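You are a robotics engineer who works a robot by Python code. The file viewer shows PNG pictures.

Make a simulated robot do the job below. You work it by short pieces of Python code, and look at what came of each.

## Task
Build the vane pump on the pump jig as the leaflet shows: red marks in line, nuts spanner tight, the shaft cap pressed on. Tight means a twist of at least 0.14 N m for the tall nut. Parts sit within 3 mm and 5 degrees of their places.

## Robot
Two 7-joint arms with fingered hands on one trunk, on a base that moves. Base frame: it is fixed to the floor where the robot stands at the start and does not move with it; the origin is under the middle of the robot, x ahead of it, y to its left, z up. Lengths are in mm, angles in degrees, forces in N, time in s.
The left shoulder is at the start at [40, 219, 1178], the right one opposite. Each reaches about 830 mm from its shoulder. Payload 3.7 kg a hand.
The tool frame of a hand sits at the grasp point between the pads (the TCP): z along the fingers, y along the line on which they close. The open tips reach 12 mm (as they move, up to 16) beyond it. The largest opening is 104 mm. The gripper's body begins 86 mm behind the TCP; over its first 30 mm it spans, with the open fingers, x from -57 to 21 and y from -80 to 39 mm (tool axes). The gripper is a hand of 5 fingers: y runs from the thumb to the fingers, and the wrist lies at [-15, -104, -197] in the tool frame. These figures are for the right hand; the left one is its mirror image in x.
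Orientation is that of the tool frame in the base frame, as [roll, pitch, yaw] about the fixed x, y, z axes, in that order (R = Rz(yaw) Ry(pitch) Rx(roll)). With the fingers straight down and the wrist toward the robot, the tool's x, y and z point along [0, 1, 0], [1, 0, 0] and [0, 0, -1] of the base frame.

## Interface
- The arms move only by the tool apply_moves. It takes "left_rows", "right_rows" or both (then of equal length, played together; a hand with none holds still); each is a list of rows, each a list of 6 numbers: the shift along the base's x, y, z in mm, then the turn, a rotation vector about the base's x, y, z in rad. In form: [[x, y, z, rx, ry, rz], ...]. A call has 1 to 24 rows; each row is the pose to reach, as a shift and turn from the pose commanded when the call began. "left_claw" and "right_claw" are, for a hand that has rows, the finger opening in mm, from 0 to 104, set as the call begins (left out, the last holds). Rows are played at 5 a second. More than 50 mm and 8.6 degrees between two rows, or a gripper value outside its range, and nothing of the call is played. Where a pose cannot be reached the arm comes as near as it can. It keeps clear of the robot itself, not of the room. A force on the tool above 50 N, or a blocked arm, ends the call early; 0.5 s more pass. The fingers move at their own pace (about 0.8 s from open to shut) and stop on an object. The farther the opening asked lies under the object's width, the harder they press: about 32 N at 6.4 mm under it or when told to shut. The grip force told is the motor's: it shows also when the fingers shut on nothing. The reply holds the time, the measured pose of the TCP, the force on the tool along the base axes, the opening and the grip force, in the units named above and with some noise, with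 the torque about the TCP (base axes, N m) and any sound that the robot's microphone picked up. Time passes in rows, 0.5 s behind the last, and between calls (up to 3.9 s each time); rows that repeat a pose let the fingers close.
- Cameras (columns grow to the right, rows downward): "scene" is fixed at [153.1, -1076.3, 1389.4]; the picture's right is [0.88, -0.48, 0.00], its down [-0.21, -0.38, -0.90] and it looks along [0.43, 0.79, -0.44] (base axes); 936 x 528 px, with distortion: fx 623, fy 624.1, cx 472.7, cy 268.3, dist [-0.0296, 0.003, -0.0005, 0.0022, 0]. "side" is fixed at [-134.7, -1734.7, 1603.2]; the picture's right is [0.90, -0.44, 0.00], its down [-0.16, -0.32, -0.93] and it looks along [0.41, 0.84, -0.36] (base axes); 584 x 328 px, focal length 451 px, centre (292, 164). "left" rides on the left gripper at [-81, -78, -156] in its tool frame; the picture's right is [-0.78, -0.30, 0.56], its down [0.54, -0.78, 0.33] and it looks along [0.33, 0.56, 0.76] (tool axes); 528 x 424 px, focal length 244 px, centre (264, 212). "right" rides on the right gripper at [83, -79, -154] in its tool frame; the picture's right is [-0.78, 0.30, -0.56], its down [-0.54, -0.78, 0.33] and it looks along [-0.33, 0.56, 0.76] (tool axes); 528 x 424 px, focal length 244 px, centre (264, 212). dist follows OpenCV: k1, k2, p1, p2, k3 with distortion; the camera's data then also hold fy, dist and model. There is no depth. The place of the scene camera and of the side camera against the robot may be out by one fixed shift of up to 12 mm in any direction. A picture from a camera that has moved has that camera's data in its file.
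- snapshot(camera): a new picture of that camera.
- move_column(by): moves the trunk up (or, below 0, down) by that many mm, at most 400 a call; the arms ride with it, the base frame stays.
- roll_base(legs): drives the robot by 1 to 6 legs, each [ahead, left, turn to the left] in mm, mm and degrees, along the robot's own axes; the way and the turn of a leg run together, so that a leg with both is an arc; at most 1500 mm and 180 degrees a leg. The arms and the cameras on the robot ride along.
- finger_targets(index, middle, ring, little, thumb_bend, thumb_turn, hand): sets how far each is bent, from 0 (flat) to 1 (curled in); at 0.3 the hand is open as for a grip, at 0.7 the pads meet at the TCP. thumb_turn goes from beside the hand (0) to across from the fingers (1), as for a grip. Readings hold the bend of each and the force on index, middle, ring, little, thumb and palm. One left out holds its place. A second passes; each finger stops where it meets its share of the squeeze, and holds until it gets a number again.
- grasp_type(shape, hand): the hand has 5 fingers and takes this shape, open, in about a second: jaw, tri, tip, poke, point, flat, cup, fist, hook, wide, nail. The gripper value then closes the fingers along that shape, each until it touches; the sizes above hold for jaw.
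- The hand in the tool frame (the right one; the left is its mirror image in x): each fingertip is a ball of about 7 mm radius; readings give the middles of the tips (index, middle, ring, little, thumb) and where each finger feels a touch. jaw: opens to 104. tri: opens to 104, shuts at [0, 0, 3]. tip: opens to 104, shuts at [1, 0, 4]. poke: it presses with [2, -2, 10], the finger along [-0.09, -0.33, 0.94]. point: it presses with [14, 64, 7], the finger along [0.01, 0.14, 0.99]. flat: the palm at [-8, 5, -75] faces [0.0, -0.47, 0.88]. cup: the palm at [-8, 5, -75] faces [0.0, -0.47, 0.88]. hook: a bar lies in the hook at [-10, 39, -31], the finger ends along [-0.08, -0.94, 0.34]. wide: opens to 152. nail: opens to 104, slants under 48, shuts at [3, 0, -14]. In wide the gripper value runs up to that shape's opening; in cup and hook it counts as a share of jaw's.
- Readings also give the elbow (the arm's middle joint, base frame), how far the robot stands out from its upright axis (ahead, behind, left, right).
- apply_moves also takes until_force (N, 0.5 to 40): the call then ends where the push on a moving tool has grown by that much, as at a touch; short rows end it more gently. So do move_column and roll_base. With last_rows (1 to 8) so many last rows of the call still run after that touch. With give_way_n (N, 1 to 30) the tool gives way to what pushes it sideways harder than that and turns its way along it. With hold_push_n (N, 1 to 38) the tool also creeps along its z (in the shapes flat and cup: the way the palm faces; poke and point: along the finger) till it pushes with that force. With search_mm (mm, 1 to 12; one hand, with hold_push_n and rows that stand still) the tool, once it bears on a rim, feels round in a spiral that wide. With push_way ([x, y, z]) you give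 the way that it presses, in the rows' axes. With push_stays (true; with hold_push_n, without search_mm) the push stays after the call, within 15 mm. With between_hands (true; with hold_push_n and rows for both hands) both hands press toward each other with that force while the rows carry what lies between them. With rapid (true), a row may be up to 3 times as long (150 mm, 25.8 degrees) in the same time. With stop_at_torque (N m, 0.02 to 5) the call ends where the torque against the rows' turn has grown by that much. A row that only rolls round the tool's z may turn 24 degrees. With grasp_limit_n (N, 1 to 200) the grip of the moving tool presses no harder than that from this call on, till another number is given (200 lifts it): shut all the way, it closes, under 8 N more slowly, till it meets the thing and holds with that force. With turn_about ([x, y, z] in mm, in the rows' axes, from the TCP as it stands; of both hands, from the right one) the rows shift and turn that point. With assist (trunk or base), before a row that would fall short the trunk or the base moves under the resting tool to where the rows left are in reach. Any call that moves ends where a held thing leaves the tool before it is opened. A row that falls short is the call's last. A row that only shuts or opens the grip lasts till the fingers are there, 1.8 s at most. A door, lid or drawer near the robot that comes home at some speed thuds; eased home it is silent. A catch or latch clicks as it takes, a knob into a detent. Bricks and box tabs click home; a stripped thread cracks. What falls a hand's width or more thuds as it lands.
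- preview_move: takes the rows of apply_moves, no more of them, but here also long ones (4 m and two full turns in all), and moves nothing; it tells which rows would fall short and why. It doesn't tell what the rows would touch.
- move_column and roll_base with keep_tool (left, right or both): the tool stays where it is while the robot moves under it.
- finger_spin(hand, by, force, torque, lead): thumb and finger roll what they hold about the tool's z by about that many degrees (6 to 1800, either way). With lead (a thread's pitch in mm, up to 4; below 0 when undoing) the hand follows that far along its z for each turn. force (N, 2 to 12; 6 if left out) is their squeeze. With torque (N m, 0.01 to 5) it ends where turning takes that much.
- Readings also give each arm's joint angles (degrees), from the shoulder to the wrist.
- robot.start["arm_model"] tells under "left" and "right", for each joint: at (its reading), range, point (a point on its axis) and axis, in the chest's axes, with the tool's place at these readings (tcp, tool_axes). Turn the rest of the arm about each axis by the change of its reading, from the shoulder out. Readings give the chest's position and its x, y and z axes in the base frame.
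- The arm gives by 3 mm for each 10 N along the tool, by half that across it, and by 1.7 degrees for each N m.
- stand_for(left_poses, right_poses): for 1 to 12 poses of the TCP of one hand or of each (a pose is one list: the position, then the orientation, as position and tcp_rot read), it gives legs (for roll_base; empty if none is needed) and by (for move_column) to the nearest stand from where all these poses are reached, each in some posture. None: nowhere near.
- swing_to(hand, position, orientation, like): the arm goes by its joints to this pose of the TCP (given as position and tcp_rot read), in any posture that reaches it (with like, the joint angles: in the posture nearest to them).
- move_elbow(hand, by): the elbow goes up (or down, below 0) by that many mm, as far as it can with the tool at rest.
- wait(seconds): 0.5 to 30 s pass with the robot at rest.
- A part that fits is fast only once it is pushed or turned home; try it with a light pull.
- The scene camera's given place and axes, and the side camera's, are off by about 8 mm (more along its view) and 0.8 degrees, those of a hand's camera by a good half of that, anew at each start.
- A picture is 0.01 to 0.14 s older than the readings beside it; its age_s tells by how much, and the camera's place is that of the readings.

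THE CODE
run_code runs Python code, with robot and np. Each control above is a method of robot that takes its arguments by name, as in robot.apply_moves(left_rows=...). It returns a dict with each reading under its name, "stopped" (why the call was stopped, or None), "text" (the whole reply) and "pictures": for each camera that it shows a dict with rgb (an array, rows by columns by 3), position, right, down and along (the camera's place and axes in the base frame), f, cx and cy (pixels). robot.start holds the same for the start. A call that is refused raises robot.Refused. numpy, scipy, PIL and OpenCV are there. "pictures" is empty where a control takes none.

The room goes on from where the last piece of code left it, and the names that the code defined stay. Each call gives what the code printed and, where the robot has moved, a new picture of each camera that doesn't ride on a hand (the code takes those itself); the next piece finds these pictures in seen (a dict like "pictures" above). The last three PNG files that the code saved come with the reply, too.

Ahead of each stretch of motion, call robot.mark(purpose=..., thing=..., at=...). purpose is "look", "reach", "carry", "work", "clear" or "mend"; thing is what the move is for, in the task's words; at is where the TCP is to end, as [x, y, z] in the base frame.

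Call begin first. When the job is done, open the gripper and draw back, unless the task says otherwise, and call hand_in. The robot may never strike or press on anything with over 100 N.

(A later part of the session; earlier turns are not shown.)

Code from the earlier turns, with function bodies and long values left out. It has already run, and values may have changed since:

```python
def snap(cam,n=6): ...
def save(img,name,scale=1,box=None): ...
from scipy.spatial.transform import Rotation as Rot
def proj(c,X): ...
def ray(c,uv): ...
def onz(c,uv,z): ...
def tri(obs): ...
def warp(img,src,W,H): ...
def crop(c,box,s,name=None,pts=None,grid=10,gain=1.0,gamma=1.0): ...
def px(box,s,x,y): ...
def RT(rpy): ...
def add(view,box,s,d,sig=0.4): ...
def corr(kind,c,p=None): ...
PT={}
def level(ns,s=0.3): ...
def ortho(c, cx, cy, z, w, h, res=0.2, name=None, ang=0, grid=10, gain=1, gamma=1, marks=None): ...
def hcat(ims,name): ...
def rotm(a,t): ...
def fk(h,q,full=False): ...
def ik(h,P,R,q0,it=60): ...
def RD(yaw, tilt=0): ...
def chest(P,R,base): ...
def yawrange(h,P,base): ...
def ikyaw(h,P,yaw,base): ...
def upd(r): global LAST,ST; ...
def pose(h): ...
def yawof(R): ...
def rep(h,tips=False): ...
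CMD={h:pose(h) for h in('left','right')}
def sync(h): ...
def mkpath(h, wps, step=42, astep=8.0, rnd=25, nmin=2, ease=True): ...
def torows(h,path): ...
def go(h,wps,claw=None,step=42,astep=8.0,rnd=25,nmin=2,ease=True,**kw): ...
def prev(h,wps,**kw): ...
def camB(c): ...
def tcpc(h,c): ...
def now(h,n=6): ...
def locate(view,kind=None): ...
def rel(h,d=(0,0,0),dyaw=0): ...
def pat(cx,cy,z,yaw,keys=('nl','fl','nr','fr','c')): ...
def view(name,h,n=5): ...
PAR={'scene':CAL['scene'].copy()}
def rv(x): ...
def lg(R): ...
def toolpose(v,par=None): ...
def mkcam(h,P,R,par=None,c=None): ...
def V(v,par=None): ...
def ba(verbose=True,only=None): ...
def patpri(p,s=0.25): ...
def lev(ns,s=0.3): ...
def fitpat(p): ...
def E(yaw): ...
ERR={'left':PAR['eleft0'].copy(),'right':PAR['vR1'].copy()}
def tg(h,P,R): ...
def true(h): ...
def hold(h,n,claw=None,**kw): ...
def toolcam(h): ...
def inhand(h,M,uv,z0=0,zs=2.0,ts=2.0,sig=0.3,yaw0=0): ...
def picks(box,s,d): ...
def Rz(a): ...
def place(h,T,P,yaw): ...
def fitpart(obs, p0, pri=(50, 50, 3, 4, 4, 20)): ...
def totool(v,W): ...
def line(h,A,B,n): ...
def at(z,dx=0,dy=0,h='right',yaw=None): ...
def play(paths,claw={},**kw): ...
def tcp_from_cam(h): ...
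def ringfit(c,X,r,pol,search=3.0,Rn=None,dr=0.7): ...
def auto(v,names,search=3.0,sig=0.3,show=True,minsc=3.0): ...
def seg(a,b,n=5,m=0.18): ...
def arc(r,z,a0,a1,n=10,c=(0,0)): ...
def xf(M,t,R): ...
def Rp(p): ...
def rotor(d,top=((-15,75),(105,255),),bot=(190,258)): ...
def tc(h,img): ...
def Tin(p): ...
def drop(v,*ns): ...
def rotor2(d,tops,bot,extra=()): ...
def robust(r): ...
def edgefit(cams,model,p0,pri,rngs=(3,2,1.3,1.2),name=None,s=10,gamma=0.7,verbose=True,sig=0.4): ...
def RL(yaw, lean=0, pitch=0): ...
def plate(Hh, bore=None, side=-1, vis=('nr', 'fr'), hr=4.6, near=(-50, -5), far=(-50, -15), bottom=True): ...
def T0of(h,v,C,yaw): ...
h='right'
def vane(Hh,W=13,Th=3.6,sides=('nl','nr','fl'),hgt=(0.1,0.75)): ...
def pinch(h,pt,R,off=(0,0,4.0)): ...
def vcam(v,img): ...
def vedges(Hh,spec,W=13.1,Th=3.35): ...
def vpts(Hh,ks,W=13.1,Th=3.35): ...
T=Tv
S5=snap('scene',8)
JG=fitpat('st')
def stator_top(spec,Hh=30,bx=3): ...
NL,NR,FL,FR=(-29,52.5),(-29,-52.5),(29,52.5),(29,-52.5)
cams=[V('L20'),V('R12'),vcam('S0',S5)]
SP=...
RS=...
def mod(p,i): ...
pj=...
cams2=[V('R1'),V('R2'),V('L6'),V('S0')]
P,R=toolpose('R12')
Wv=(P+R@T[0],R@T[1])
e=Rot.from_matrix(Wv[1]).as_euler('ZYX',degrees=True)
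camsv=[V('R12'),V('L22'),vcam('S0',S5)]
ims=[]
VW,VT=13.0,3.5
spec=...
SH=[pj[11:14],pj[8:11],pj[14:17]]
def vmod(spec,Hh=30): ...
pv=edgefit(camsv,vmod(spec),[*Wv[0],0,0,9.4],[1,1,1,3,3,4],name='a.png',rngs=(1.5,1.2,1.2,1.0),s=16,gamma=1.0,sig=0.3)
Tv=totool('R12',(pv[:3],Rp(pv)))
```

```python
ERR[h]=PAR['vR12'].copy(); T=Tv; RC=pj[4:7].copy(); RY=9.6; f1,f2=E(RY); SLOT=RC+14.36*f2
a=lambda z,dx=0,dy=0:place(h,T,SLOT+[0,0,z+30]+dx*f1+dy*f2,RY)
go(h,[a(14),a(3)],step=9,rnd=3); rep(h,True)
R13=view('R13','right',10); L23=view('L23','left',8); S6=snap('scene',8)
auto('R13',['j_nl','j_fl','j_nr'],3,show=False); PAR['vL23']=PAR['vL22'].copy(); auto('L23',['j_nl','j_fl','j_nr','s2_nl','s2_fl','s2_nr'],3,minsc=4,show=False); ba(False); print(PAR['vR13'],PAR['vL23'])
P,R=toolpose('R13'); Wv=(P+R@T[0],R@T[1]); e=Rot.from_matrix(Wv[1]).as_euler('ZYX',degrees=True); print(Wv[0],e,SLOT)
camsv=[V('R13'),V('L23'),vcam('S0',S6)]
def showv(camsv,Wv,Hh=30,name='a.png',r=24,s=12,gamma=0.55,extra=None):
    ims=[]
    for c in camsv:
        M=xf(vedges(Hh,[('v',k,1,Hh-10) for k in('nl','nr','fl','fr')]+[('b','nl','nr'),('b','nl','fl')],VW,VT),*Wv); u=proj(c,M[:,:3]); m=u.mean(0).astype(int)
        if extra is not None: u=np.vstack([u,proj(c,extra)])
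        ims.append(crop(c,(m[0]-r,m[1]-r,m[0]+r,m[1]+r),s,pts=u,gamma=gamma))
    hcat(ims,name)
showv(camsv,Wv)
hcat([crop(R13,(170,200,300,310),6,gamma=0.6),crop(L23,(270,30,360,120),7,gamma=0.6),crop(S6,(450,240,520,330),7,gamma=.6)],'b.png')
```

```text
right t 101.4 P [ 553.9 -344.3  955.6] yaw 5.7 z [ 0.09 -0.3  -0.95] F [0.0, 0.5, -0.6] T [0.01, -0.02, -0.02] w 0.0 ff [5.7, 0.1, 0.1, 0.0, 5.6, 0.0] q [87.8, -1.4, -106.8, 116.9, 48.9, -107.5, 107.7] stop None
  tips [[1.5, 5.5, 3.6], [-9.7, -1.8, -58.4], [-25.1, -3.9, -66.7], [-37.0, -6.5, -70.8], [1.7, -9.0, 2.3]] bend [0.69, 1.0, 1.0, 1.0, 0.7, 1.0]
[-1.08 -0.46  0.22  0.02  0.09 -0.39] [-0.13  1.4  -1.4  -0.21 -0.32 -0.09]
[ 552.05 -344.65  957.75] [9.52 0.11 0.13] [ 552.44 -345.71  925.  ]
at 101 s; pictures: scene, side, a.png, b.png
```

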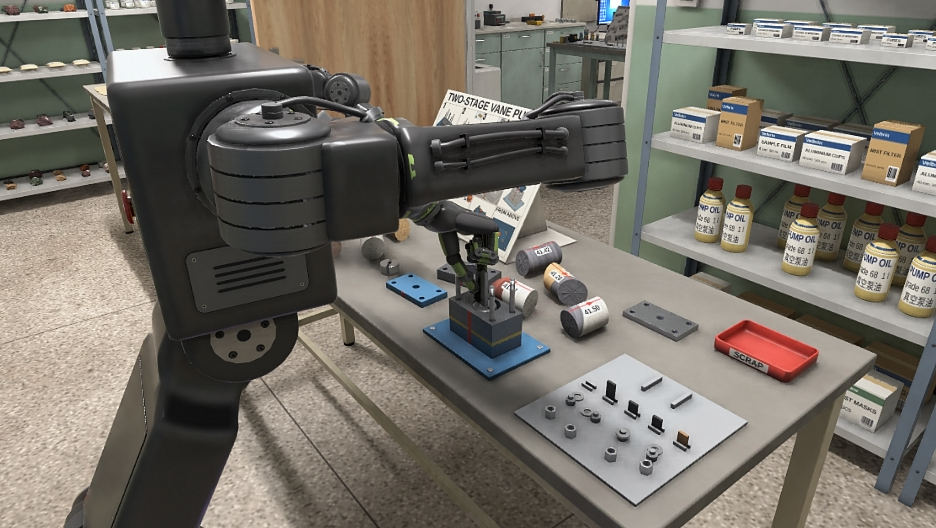

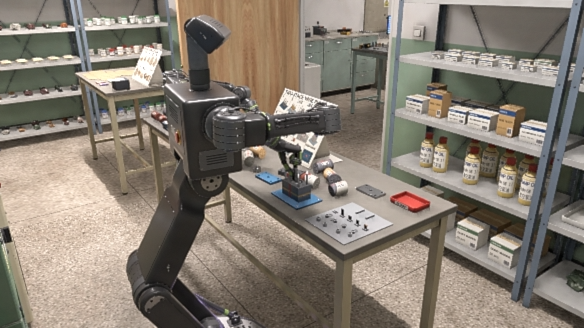

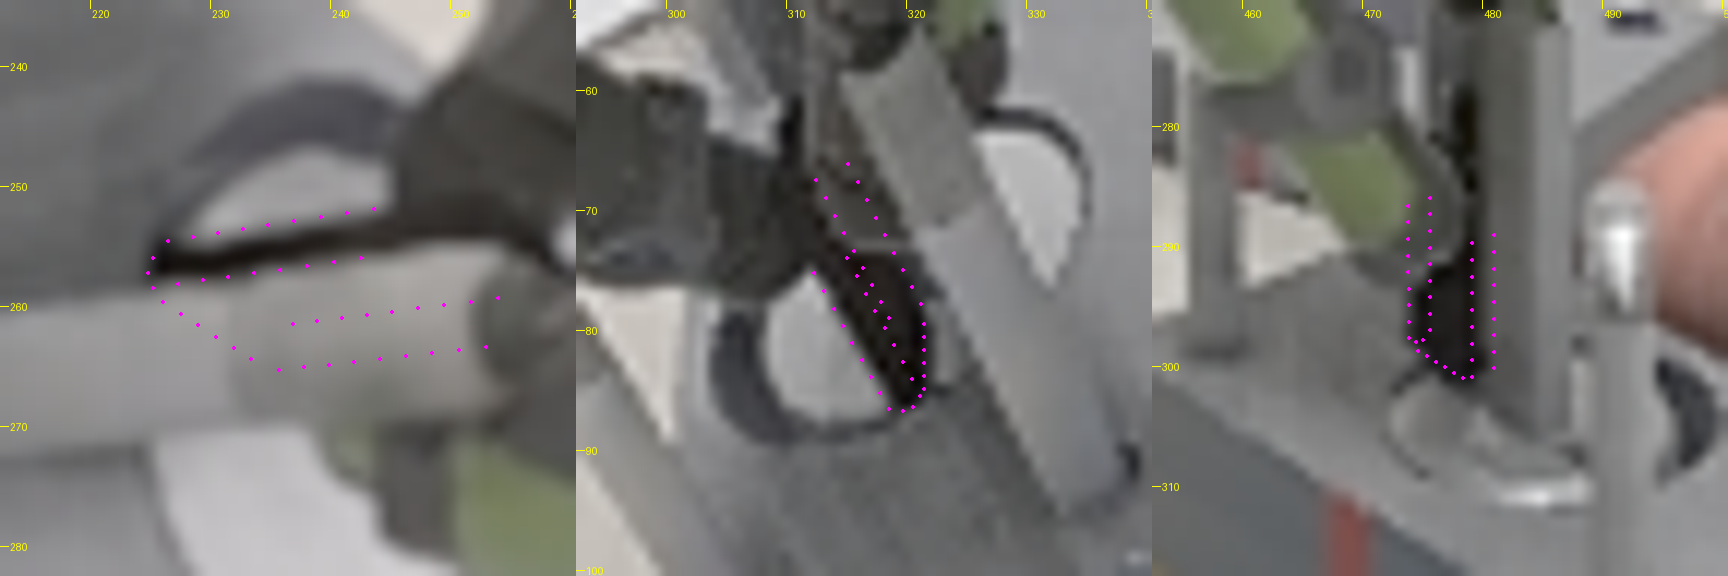

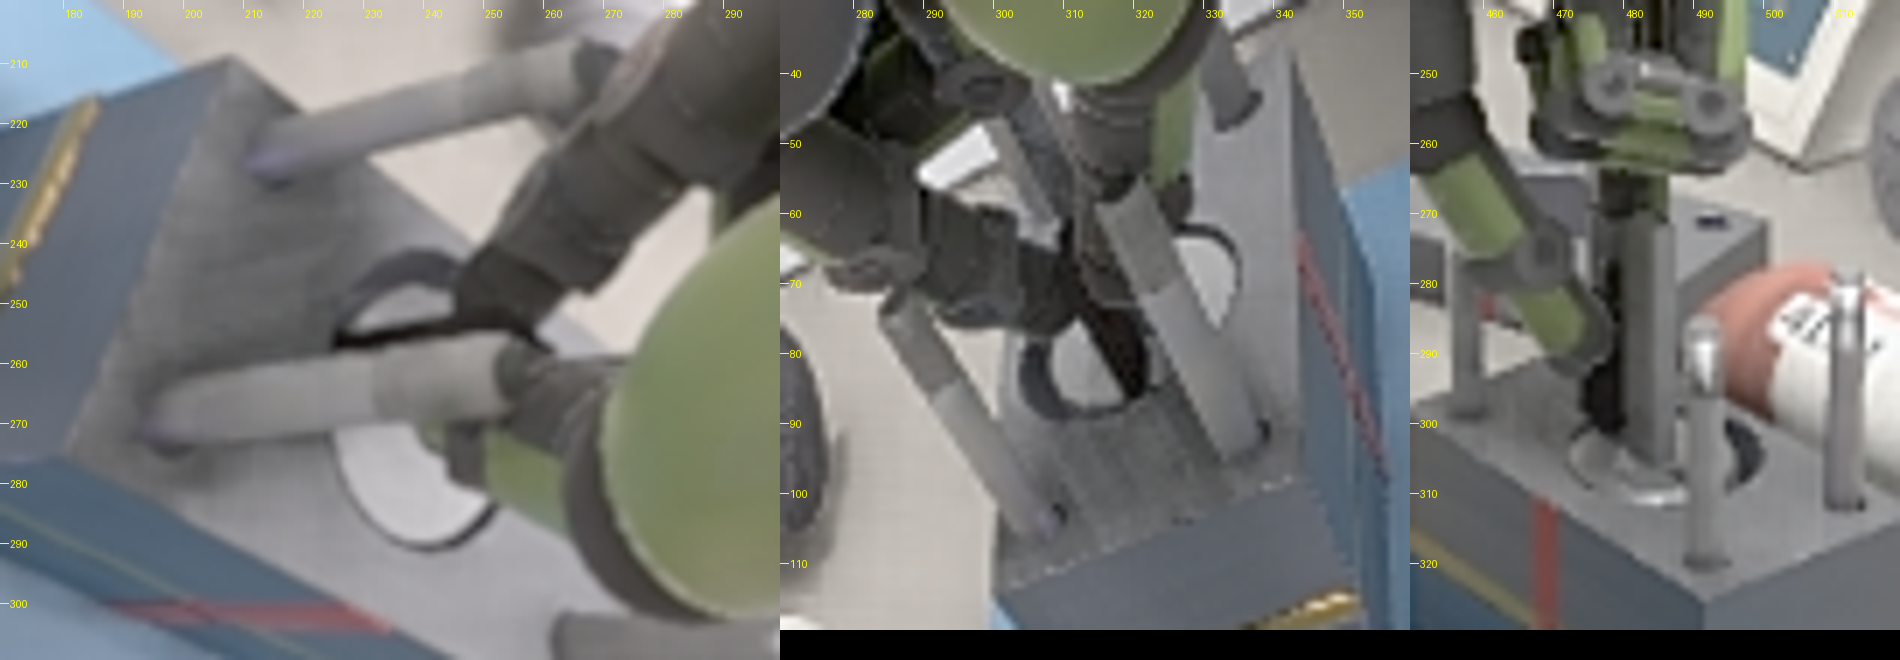

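```python
SPv=[[('e',NL,FL),('e',NL,NR),('e',(29,52),(29,45)),('e',(29,28),(29,10)),('b',0,80),('b',150,240)],[('e',NL,FL),('e',NL,NR),('e',FL,(29,30)),('b',10,100),('b',190,245)],[('e',NL,NR),('e',NR,FR),('b',110,200),('b',-60,0)]]
RSv=[[arc(17.95,0,10,70,8),arc(17.95,0,150,240,10)],[arc(17.95,0,20,70,8),arc(17.95,0,200,240,5)],[arc(17.95,0,-50,-10,5),arc(17.95,0,110,170,6)]]
def jointv(camsv,spec,Wv,Hh,SPv,RSv,name='a.png',pri=(1,1,.5,1.5,1.5,1.5)):
    e=Rot.from_matrix(Wv[1]).as_euler('ZYX',degrees=True); n=len(camsv)
    def mod(p,i):
        sh=p[6+3*i:9+3*i]
        return np.vstack([xf(vedges(Hh,spec[i],VW,VT),p[:3]+sh,Rp(p)),xf(stator_top(SPv[i]),pj[:3]+sh,Rz(pj[3])),xf(np.vstack(RSv[i]),pj[4:7]+sh,Rz(pj[7]))])
    p=edgefit(camsv,mod,[*Wv[0],e[2],e[1],e[0]]+[0]*(3*n),list(pri)+[.4]*(3*n),name=name,rngs=(1.5,1.2,1.0),s=7,gamma=0.9,sig=0.35)
    B=p[:3]+Rp(p)@[0,0,-Hh]; d=B-SLOT; print('bottom offset X,Y,Z',d@f1,d@f2,d[2]); return p
spec=[[('v','fl',3,17),('b','nl','fl')],[('v','fl',1.5,16),('v','nr',1,6),('b','nl','nr')],[('v','nl',1,8),('b','nl','nr')]]
pv=jointv(camsv,spec,Wv,30,SPv,RSv)
```

```text
edgefit [ 552.09 -344.72  956.84    0.31    1.1     8.68    0.12   -0.36   -0.21   -0.     -0.1     0.04   -0.01   -0.14   -0.24] 
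   sd [0.45 0.47 0.31 1.14 0.88 1.18 0.13 0.16 0.21 0.16 0.27 0.25 0.2  0.31 0.23] rms px 0.22
bottom offset X,Y,Z -0.7577186766182704 1.2074314985567338 1.846969601881483
at 101 s; pictures: a.png
```

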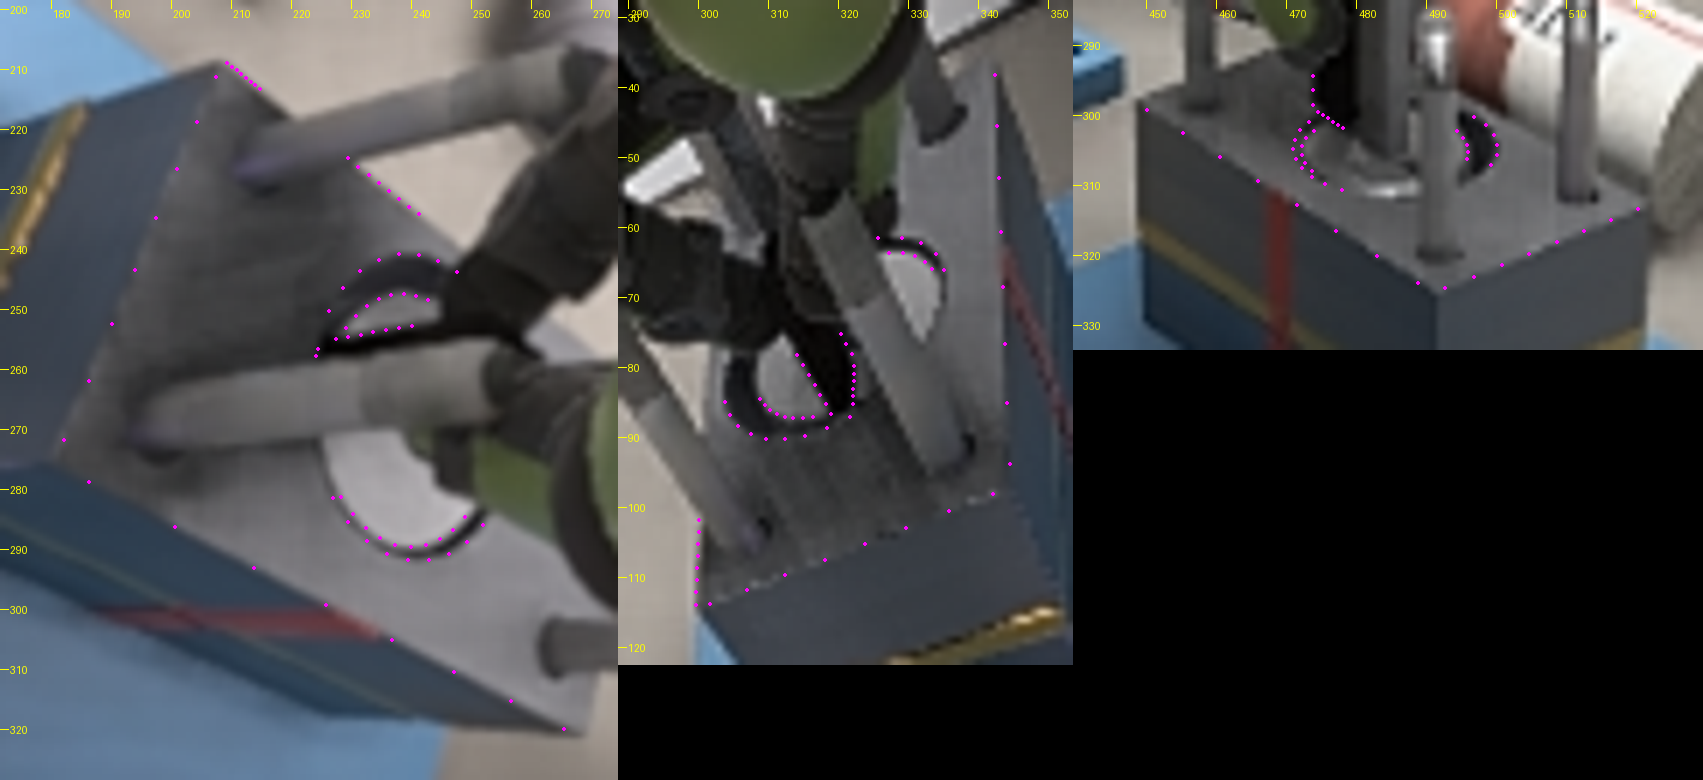

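```python
Wm=((Wv[0]+pv[:3])/2,Rp([0,0,0,0.2,0.6,9.1])); Wm=(Wm[0]+[0,0,-0.1],Wm[1])
T=totool('R13',Wm); ERR[h]=PAR['vR13'].copy()
def vpose(side,tilt,y,z,dx=0,Hh=30,hh='right'):
    # inner bottom corner at y from slot's inner wall, z over the rim; tilt>0 lowers the inner corner
    Rv=Rz(RY)@rv([side*tilt,0,0]); C=RC+side*(7.62+y)*f2+[0,0,z]+dx*f1
    top=C-Rv@np.array([0,-side*VW/2,-Hh]); R=Rv@T[1].T
    return tg(hh,top-R@T[0],R)
robot.mark(purpose='work',thing='vane',at=[553,-346,942])
pth=line(h,CMD[h],vpose(1,10,1.5,1.5),3)+line(h,vpose(1,10,1.5,1.5),vpose(1,10,1.5,-1.3),2)
play({h:pth},until_force=2); rep(h,True)
def look3(n,feat=['j_nl','j_fl','j_nr']):
    view('R%d'%n,'right',10); view('L%d'%(n+10),'left',8); S=snap('scene',8)
    auto('R%d'%n,feat,3,show=False,minsc=4); PAR['vL%d'%(n+10)]=PAR['vL22'].copy(); auto('L%d'%(n+10),['j_nl','j_fl','j_nr','s2_nl','s2_fl','s2_nr'],3,minsc=4,show=False); ba(False); print(PAR['vR%d'%n],PAR['vL%d'%(n+10)])
    P,R=toolpose('R%d'%n); W=(P+R@T[0],R@T[1]); return [V('R%d'%n),V('L%d'%(n+10)),vcam('S0',S)],W
camsv,Wv=look3(14); print('corner',(Wv[0]+Wv[1]@[0,-6.5,-30]-RC)@np.stack([f1,f2,[0,0,1]],1))
showv(camsv,Wv,extra=xf(np.vstack([seg((2.26,7.6,0),(2.26,17.8,0),3,0),seg((-2.26,7.6,0),(-2.26,17.8,0),3,0)]),RC,Rz(RY))[:,:3])
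hcat([crop(camsv[0],(190,220,270,300),8,gamma=0.6),crop(camsv[1],(295,55,345,105),12,gamma=0.6),crop(camsv[2],(460,275,500,320),12,gamma=.6)],'b.png')
```

```text
ENDED EARLY stopped in row 5 (right hand): the force on the tool changed by as much as was asked; the commanded pose now lies on the row's line, as far along as the tool got
right t 102.8 P [ 552.8 -348.6  956. ] yaw 5.4 z [ 0.08 -0.14 -0.99] F [0.4, 0.6, -0.2] T [0.01, 0.03, -0.01] w 0.0 ff [5.8, 0.0, 0.0, 0.0, 5.6, 0.1] q [88.1, 5.6, -106.1, 123.4, 44.7, -101.5, 111.7] stop stopped in row 5 (right hand): the force on the tool changed by as much as was asked; the commanded pose now lies on the row's line, as far along as the tool got
  tips [[1.5, 5.5, 3.6], [-9.7, -1.8, -58.4], [-25.1, -3.9, -66.7], [-37.0, -6.5, -70.8], [1.7, -9.0, 2.3]] bend [0.69, 1.0, 1.0, 1.0, 0.7, 1.0]
[-1.61 -0.22  0.34  0.15 -0.14 -0.48] [-0.1   1.42 -1.5  -0.22 -0.32 -0.08]
corner [-0.39  9.49  1.63]
at 103 s; pictures: scene, side, a.png, b.png
```

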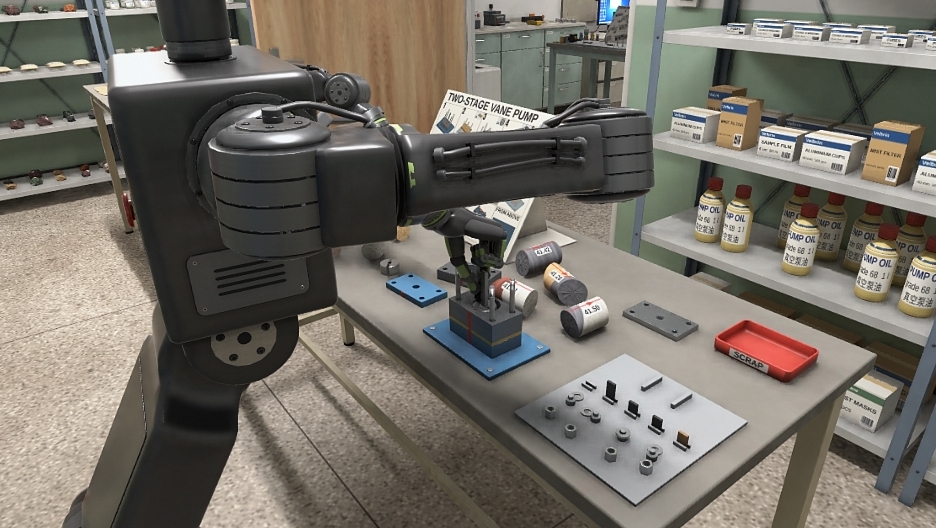

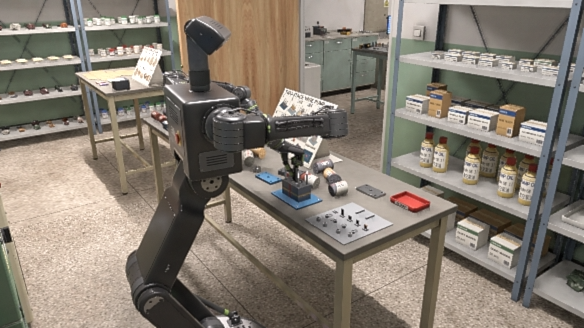

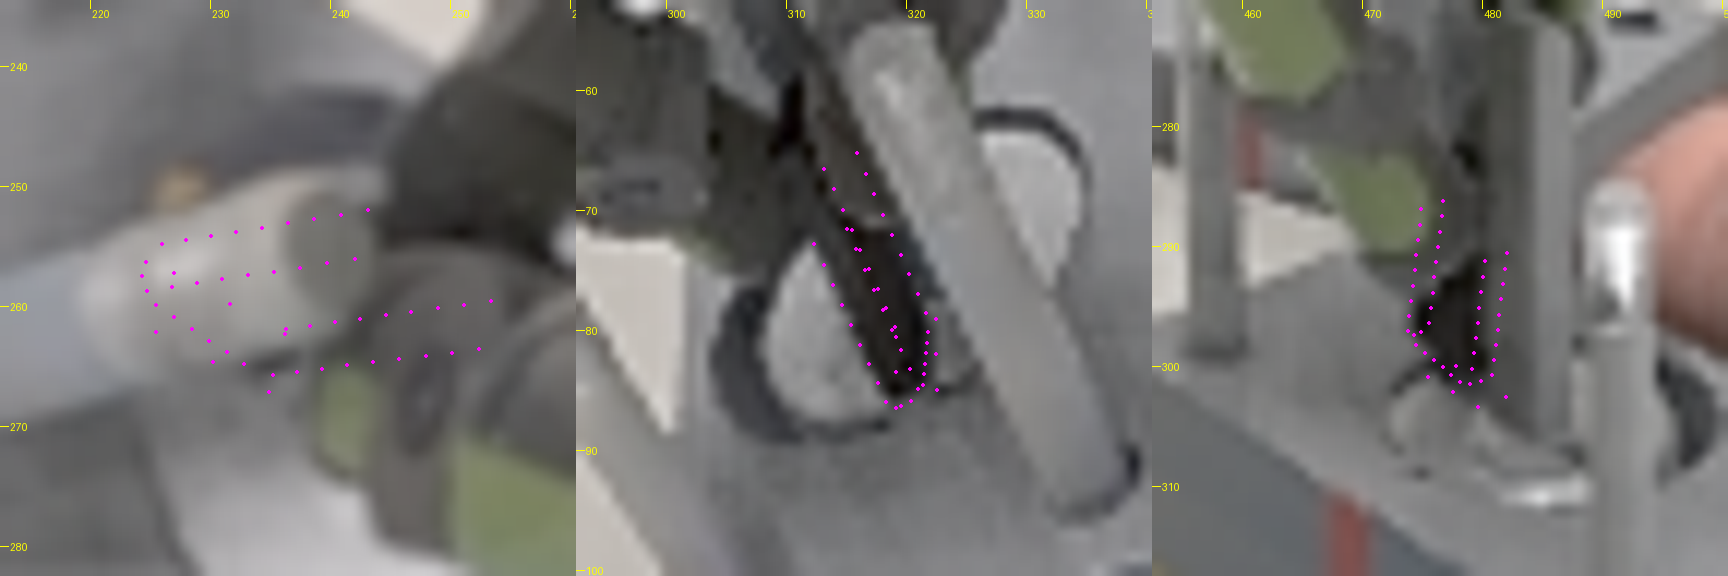

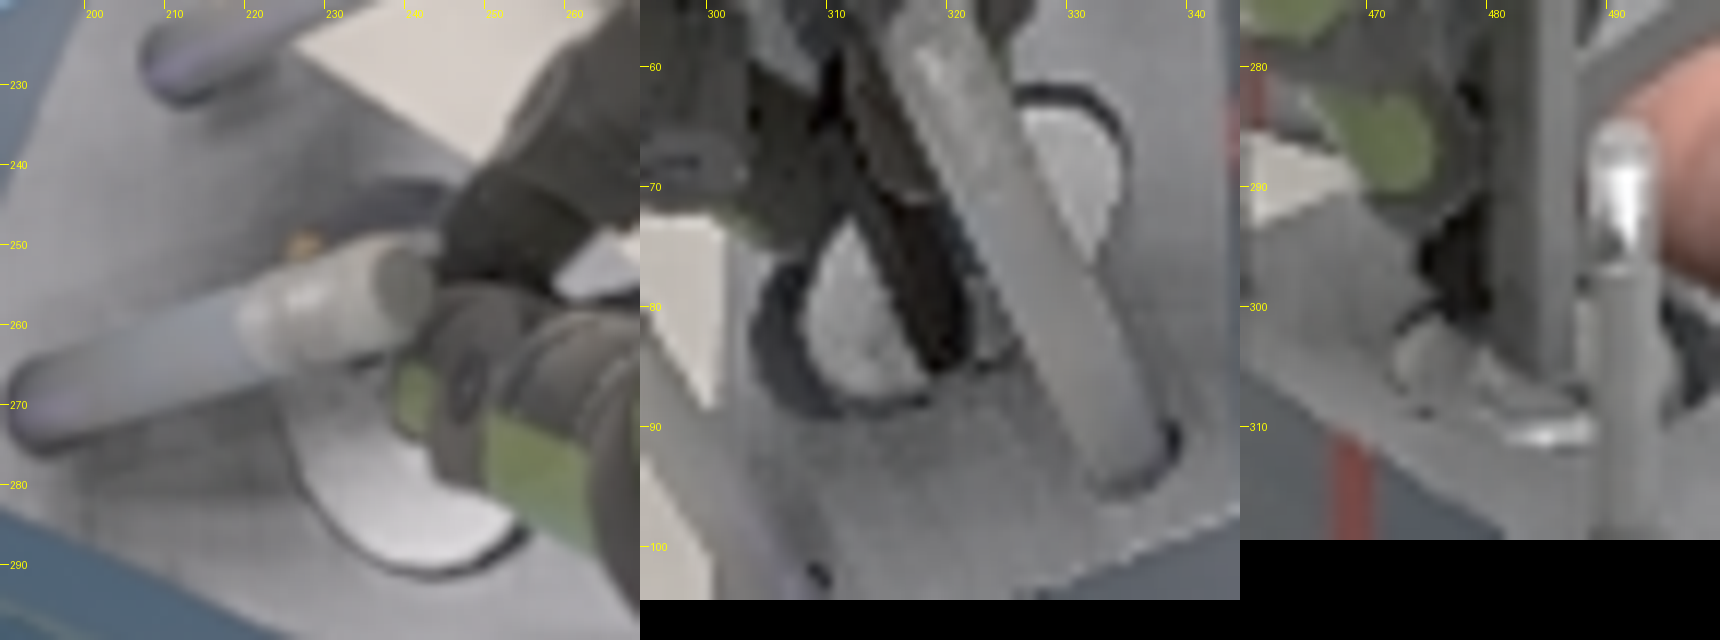

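```python
SPv2=[SPv[0][:3]+[('b',150,240)],SPv[1],SPv[2]]; RSv2=[[arc(17.95,0,160,240,10)],RSv[1],RSv[2]]
spec=[[('b','nl','nr')][:0]+[('v','nr',1,2)],[('v','fl',1.5,14),('v','nr',1,6),('b','nl','nr'),('b','nl','fl')],[('v','nl',1,7),('b','nl','nr')]]
pv=jointv(camsv,spec,Wv,30,SPv2,RSv2,pri=(.7,.7,.7,1.5,1,1))
print('corner',(pv[:3]+Rp(pv)@[0,-6.5,-30]-RC)@np.stack([f1,f2,[0,0,1]],1), CMD[h][0]-pth[2][0])
```

```text
edgefit [ 552.85 -349.37  956.77    9.79    0.37    8.63   -0.14    0.05   -0.13   -0.17   -0.03   -0.     -0.01   -0.15   -0.26] 
   sd [0.38 0.48 0.37 1.07 0.76 0.84 0.12 0.13 0.25 0.16 0.27 0.25 0.21 0.31 0.23] rms px 0.25
bottom offset X,Y,Z -0.3182200789182715 1.4279409363915738 2.2051829907679803
corner [-0.43  9.38  1.1 ] [-0.05  0.23 -0.01]
at 103 s; pictures: a.png
```

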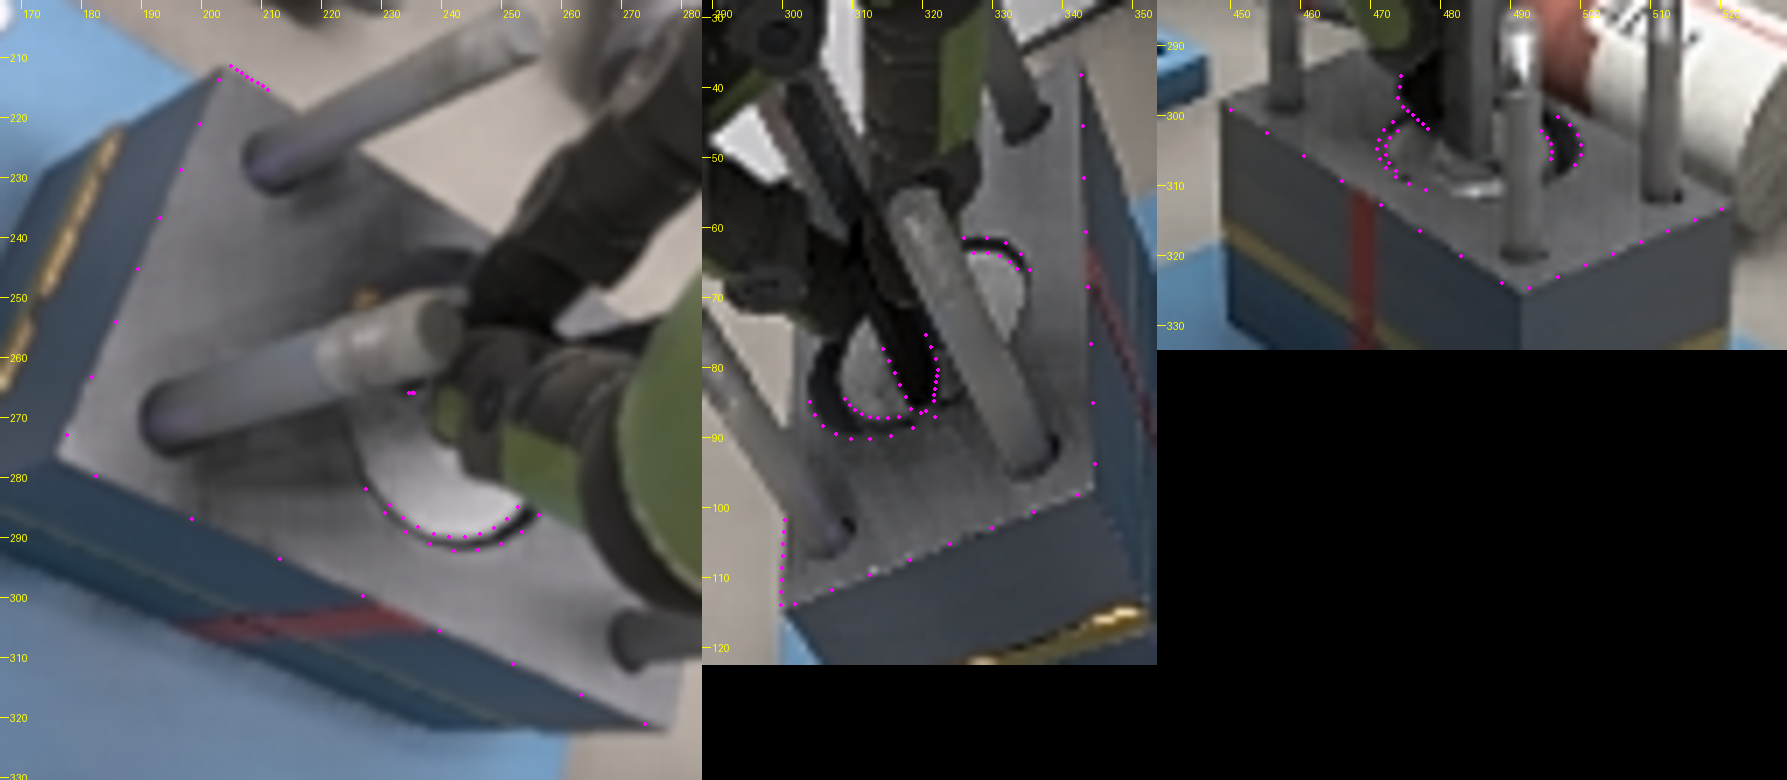

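```python
T=totool('R14',((Wv[0]+pv[:3])/2,Rp([0,0,0,*pv[3:5],9.0]))); ERR[h]=PAR['vR14'].copy()
pth=[vpose(1,10,1.6,0.8),vpose(1,10,1.6,-0.3),vpose(1,10,1.5,-1.3),vpose(1,9,0.7,-1.4),vpose(1,8,0.0,-1.3)]
play({h:pth}); rep(h,True)
camsv,Wv=look3(15); print('corner',(Wv[0]+Wv[1]@[0,-6.5,-30]-RC)@np.stack([f1,f2,[0,0,1]],1))
showv(camsv,Wv)
hcat([crop(camsv[0],(190,220,270,300),8,gamma=0.6),crop(camsv[1],(295,55,345,105),12,gamma=0.6),crop(camsv[2],(460,275,500,320),12,gamma=.6)],'b.png')
```

```text
right t 104.3 P [ 552.4 -348.7  953.4] yaw 6.2 z [ 0.1  -0.16 -0.98] F [-0.4, 2.5, -1.0] T [0.01, -0.03, -0.01] w 0.0 ff [5.4, 0.0, 0.0, 0.0, 5.7, 0.1] q [88.0, 4.8, -106.9, 122.9, 44.3, -102.1, 111.1] stop None
  tips [[2.3, 5.2, 4.0], [-9.7, -1.8, -58.4], [-25.1, -3.9, -66.7], [-37.0, -6.5, -70.8], [1.6, -9.1, 2.1]] bend [0.69, 1.0, 1.0, 1.0, 0.69, 1.0]
[-2.08 -0.01  0.58  0.43 -0.11 -0.48] [-0.16  1.41 -1.64 -0.24 -0.34 -0.09]
corner [-0.42  8.04 -1.08]
at 104 s; pictures: scene, side, a.png, b.png
```

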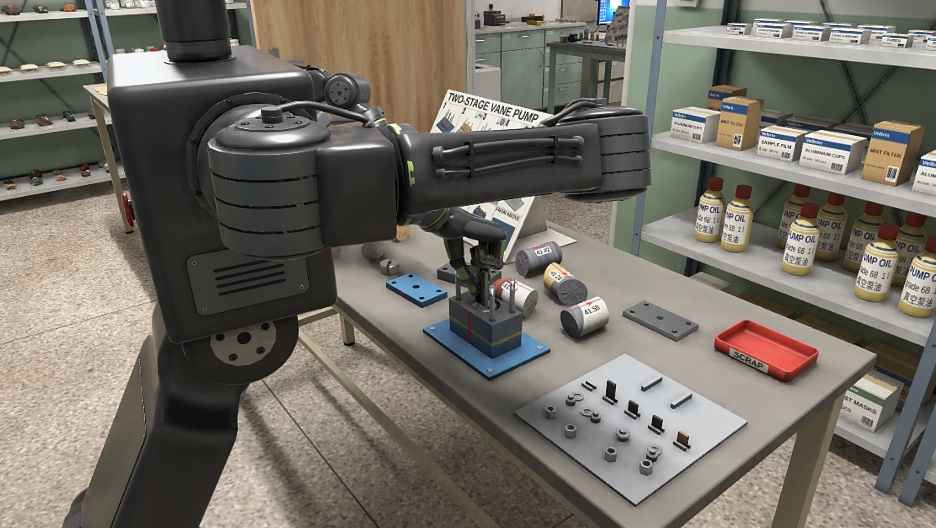

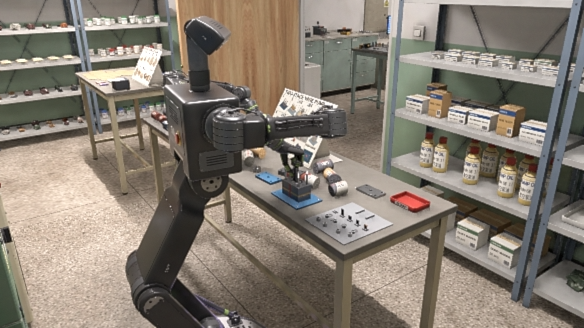

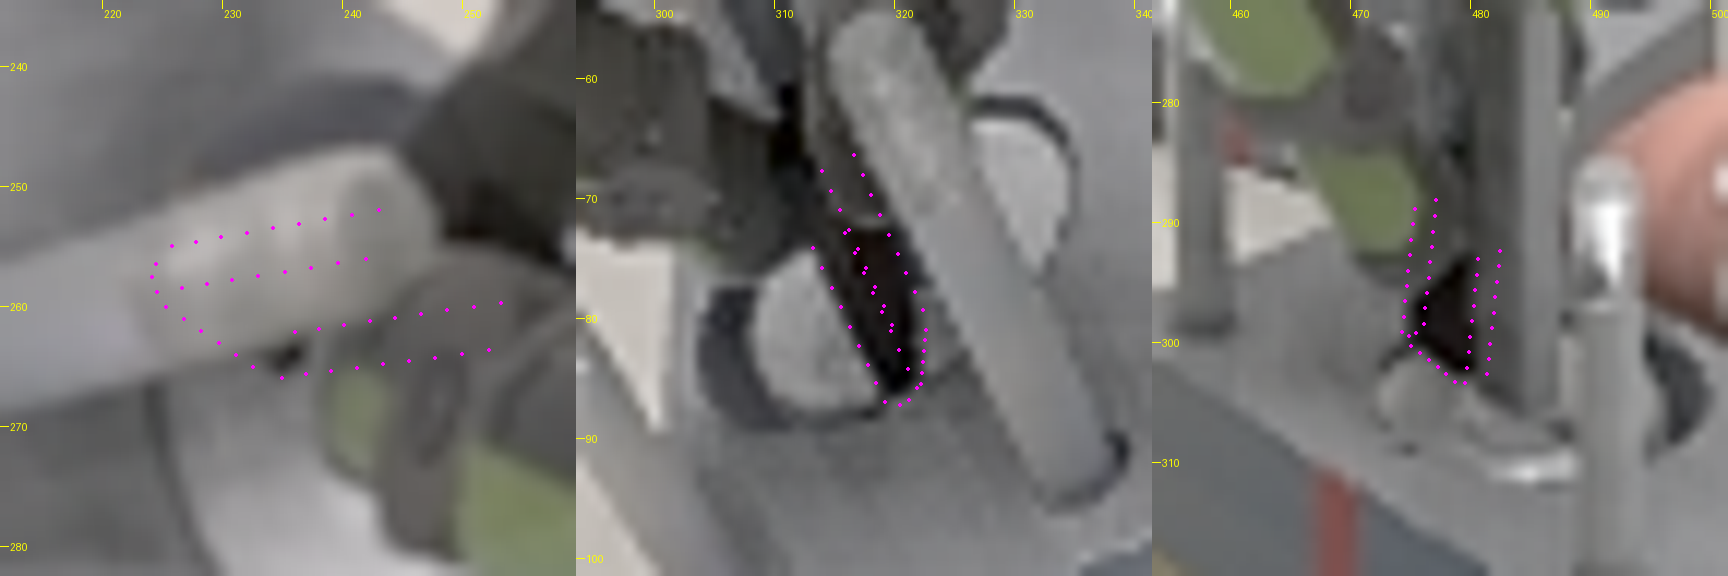

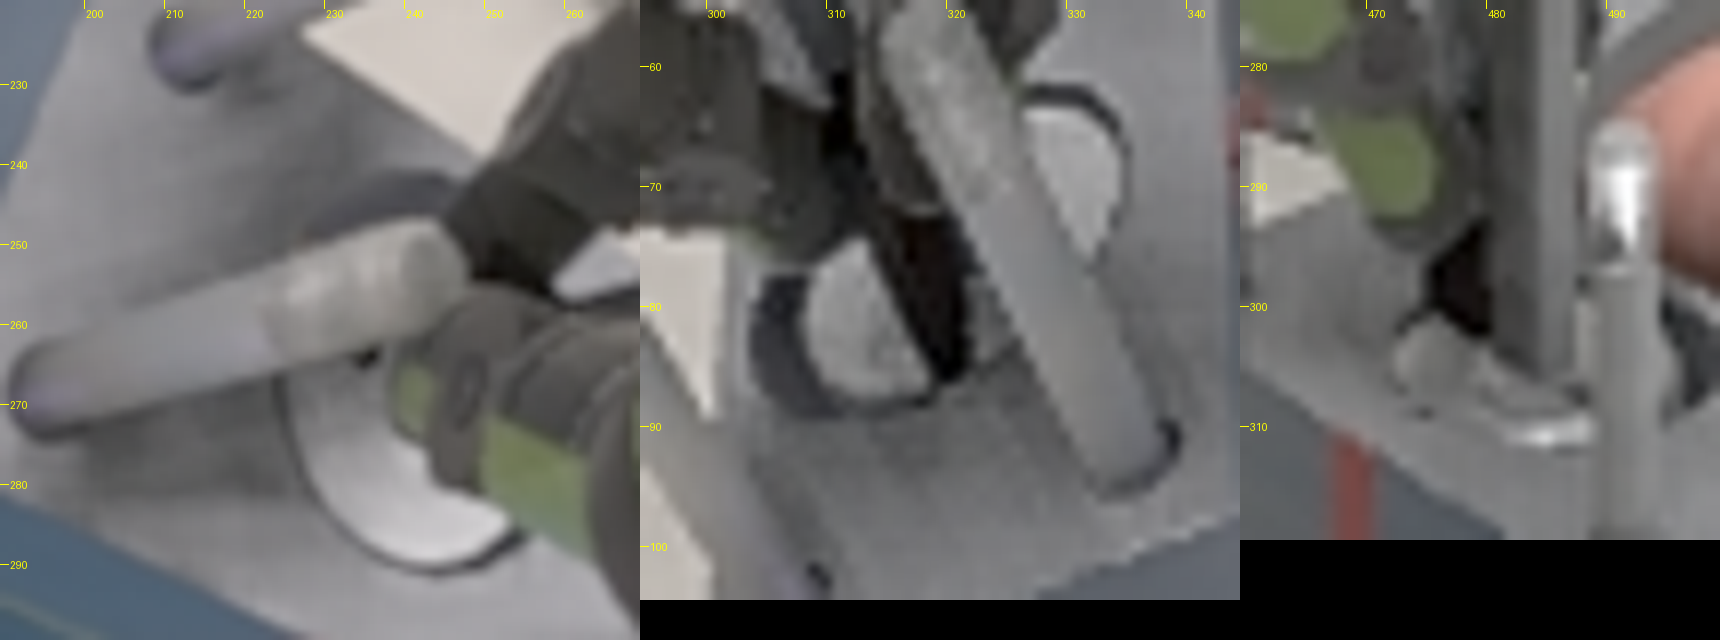

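```python
spec=[[('v','nr',1.5,2.5)],[('v','fl',3,14),('v','nr',2,6)],[('v','nl',1,6)]]
pv=jointv(camsv,spec,Wv,30,SPv2,RSv2,pri=(.5,.7,.4,3,1,1))
B3=np.stack([f1,f2,[0,0,1]],1)
print('corner',(pv[:3]+Rp(pv)@[0,-6.5,-30]-RC)@B3,'outer',(pv[:3]+Rp(pv)@[0,6.5,-30]-RC)@B3,'top inner',(pv[:3]+Rp(pv)@[0,-6.5,0]-RC)@B3)
print('model top inner',(Wv[0]+Wv[1]@[0,-6.5,0]-RC)@B3)
```

```text
edgefit [ 552.95 -349.82  954.54    8.29   -0.31    9.63   -0.15   -0.01   -0.08   -0.12   -0.02    0.07    0.05   -0.16   -0.23] 
   sd [0.34 0.6  0.4  1.41 0.71 0.86 0.13 0.13 0.24 0.16 0.27 0.25 0.21 0.31 0.23] rms px 0.20
bottom offset X,Y,Z -0.03277120291040084 0.18351410567617688 -0.1432213413388581
corner [-0.03  8.11 -1.08] outer [-0.04 20.98  0.79] top inner [-0.19  3.79 28.61]
model top inner [-0.43  3.72 28.6 ]
at 104 s; pictures: a.png
```

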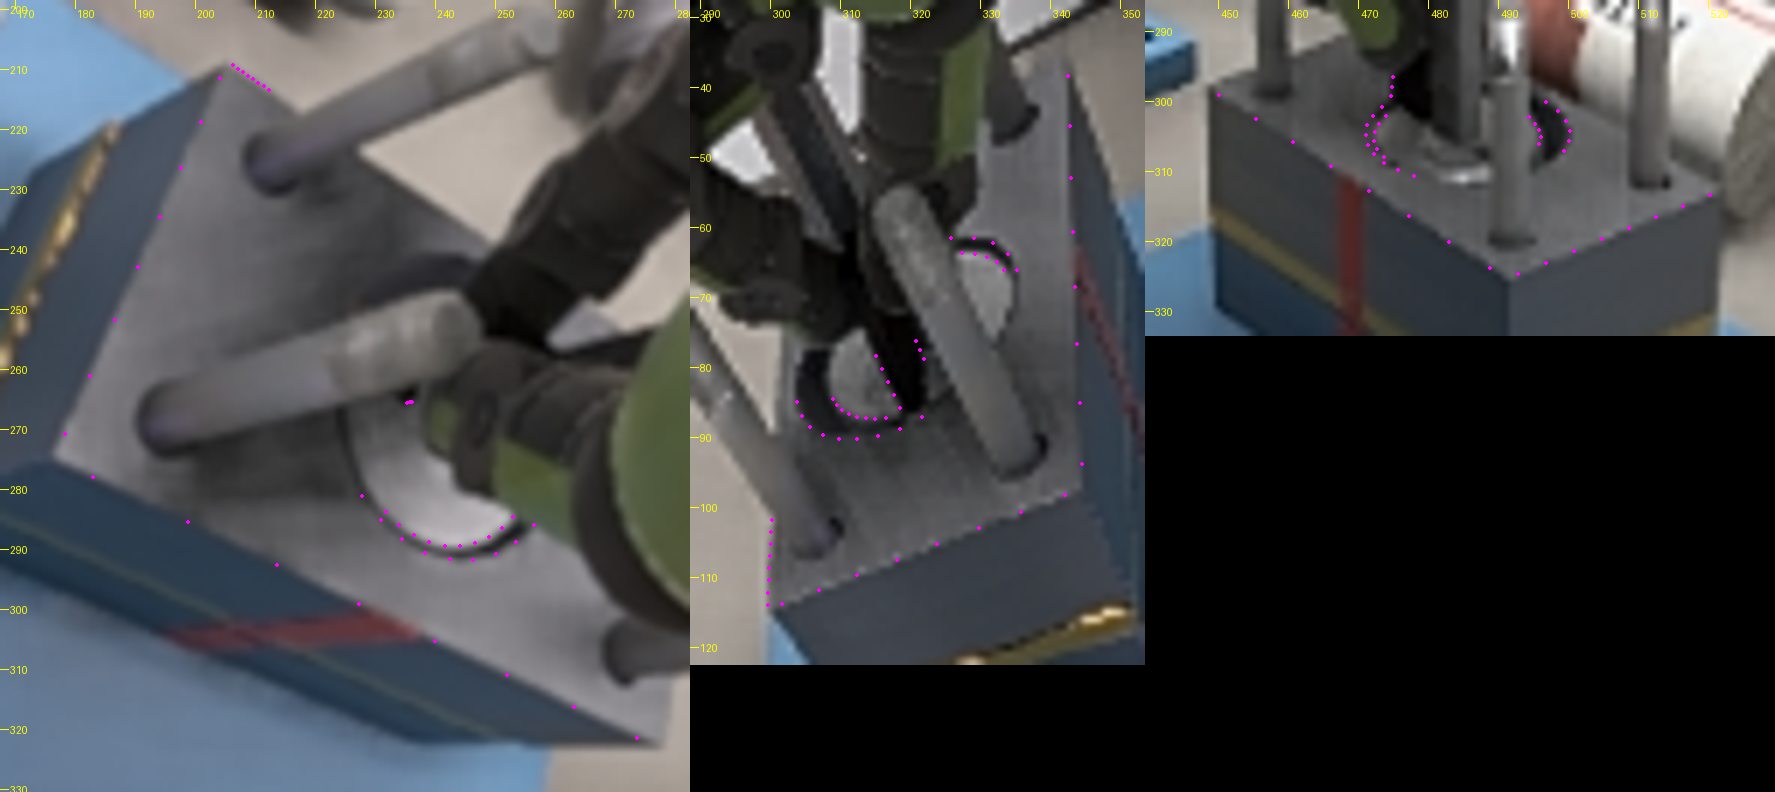

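```python
pth=[vpose(1,*q) for q in((6.5,0,-1.5),(4.5,-0.1,-2.0),(3,-0.1,-2.8),(2,-0.1,-4),(1.2,0,-6),(0.8,0.1,-9),(0.5,0.1,-12))]
play({h:pth},until_force=4.5); rep(h,True)
camsv,Wv=look3(16); print('corner',(Wv[0]+Wv[1]@[0,-6.5,-30]-RC)@B3)
showv(camsv,Wv)
hcat([crop(camsv[0],(200,210,300,300),7,gamma=0.6),crop(camsv[1],(290,45,345,105),10,gamma=0.6),crop(camsv[2],(445,245,515,325),8,gamma=.6)],'b.png')
```

```text
right t 106.0 P [ 554.1 -346.8  942.5] yaw 6.6 z [ 0.12 -0.28 -0.95] F [-1.1, -2.5, 1.5] T [0.09, 0.0, -0.03] w 0.0 ff [8.6, 0.0, 0.0, 0.0, 5.7, 0.0] q [87.4, -1.0, -109.1, 117.9, 46.2, -106.3, 109.0] stop None
  tips [[2.1, 5.8, 4.5], [-9.7, -1.8, -58.4], [-25.1, -3.9, -66.7], [-37.0, -6.5, -70.8], [1.1, -9.4, 2.3]] bend [0.69, 1.0, 1.0, 1.0, 0.69, 1.0]
[-1.5  -1.61  1.09  0.56 -0.2  -0.62] [-0.2   0.88 -1.65 -0.21 -0.31 -0.09]
corner [ -0.07   6.53 -11.3 ]
at 106 s; pictures: scene, side, a.png, b.png
```

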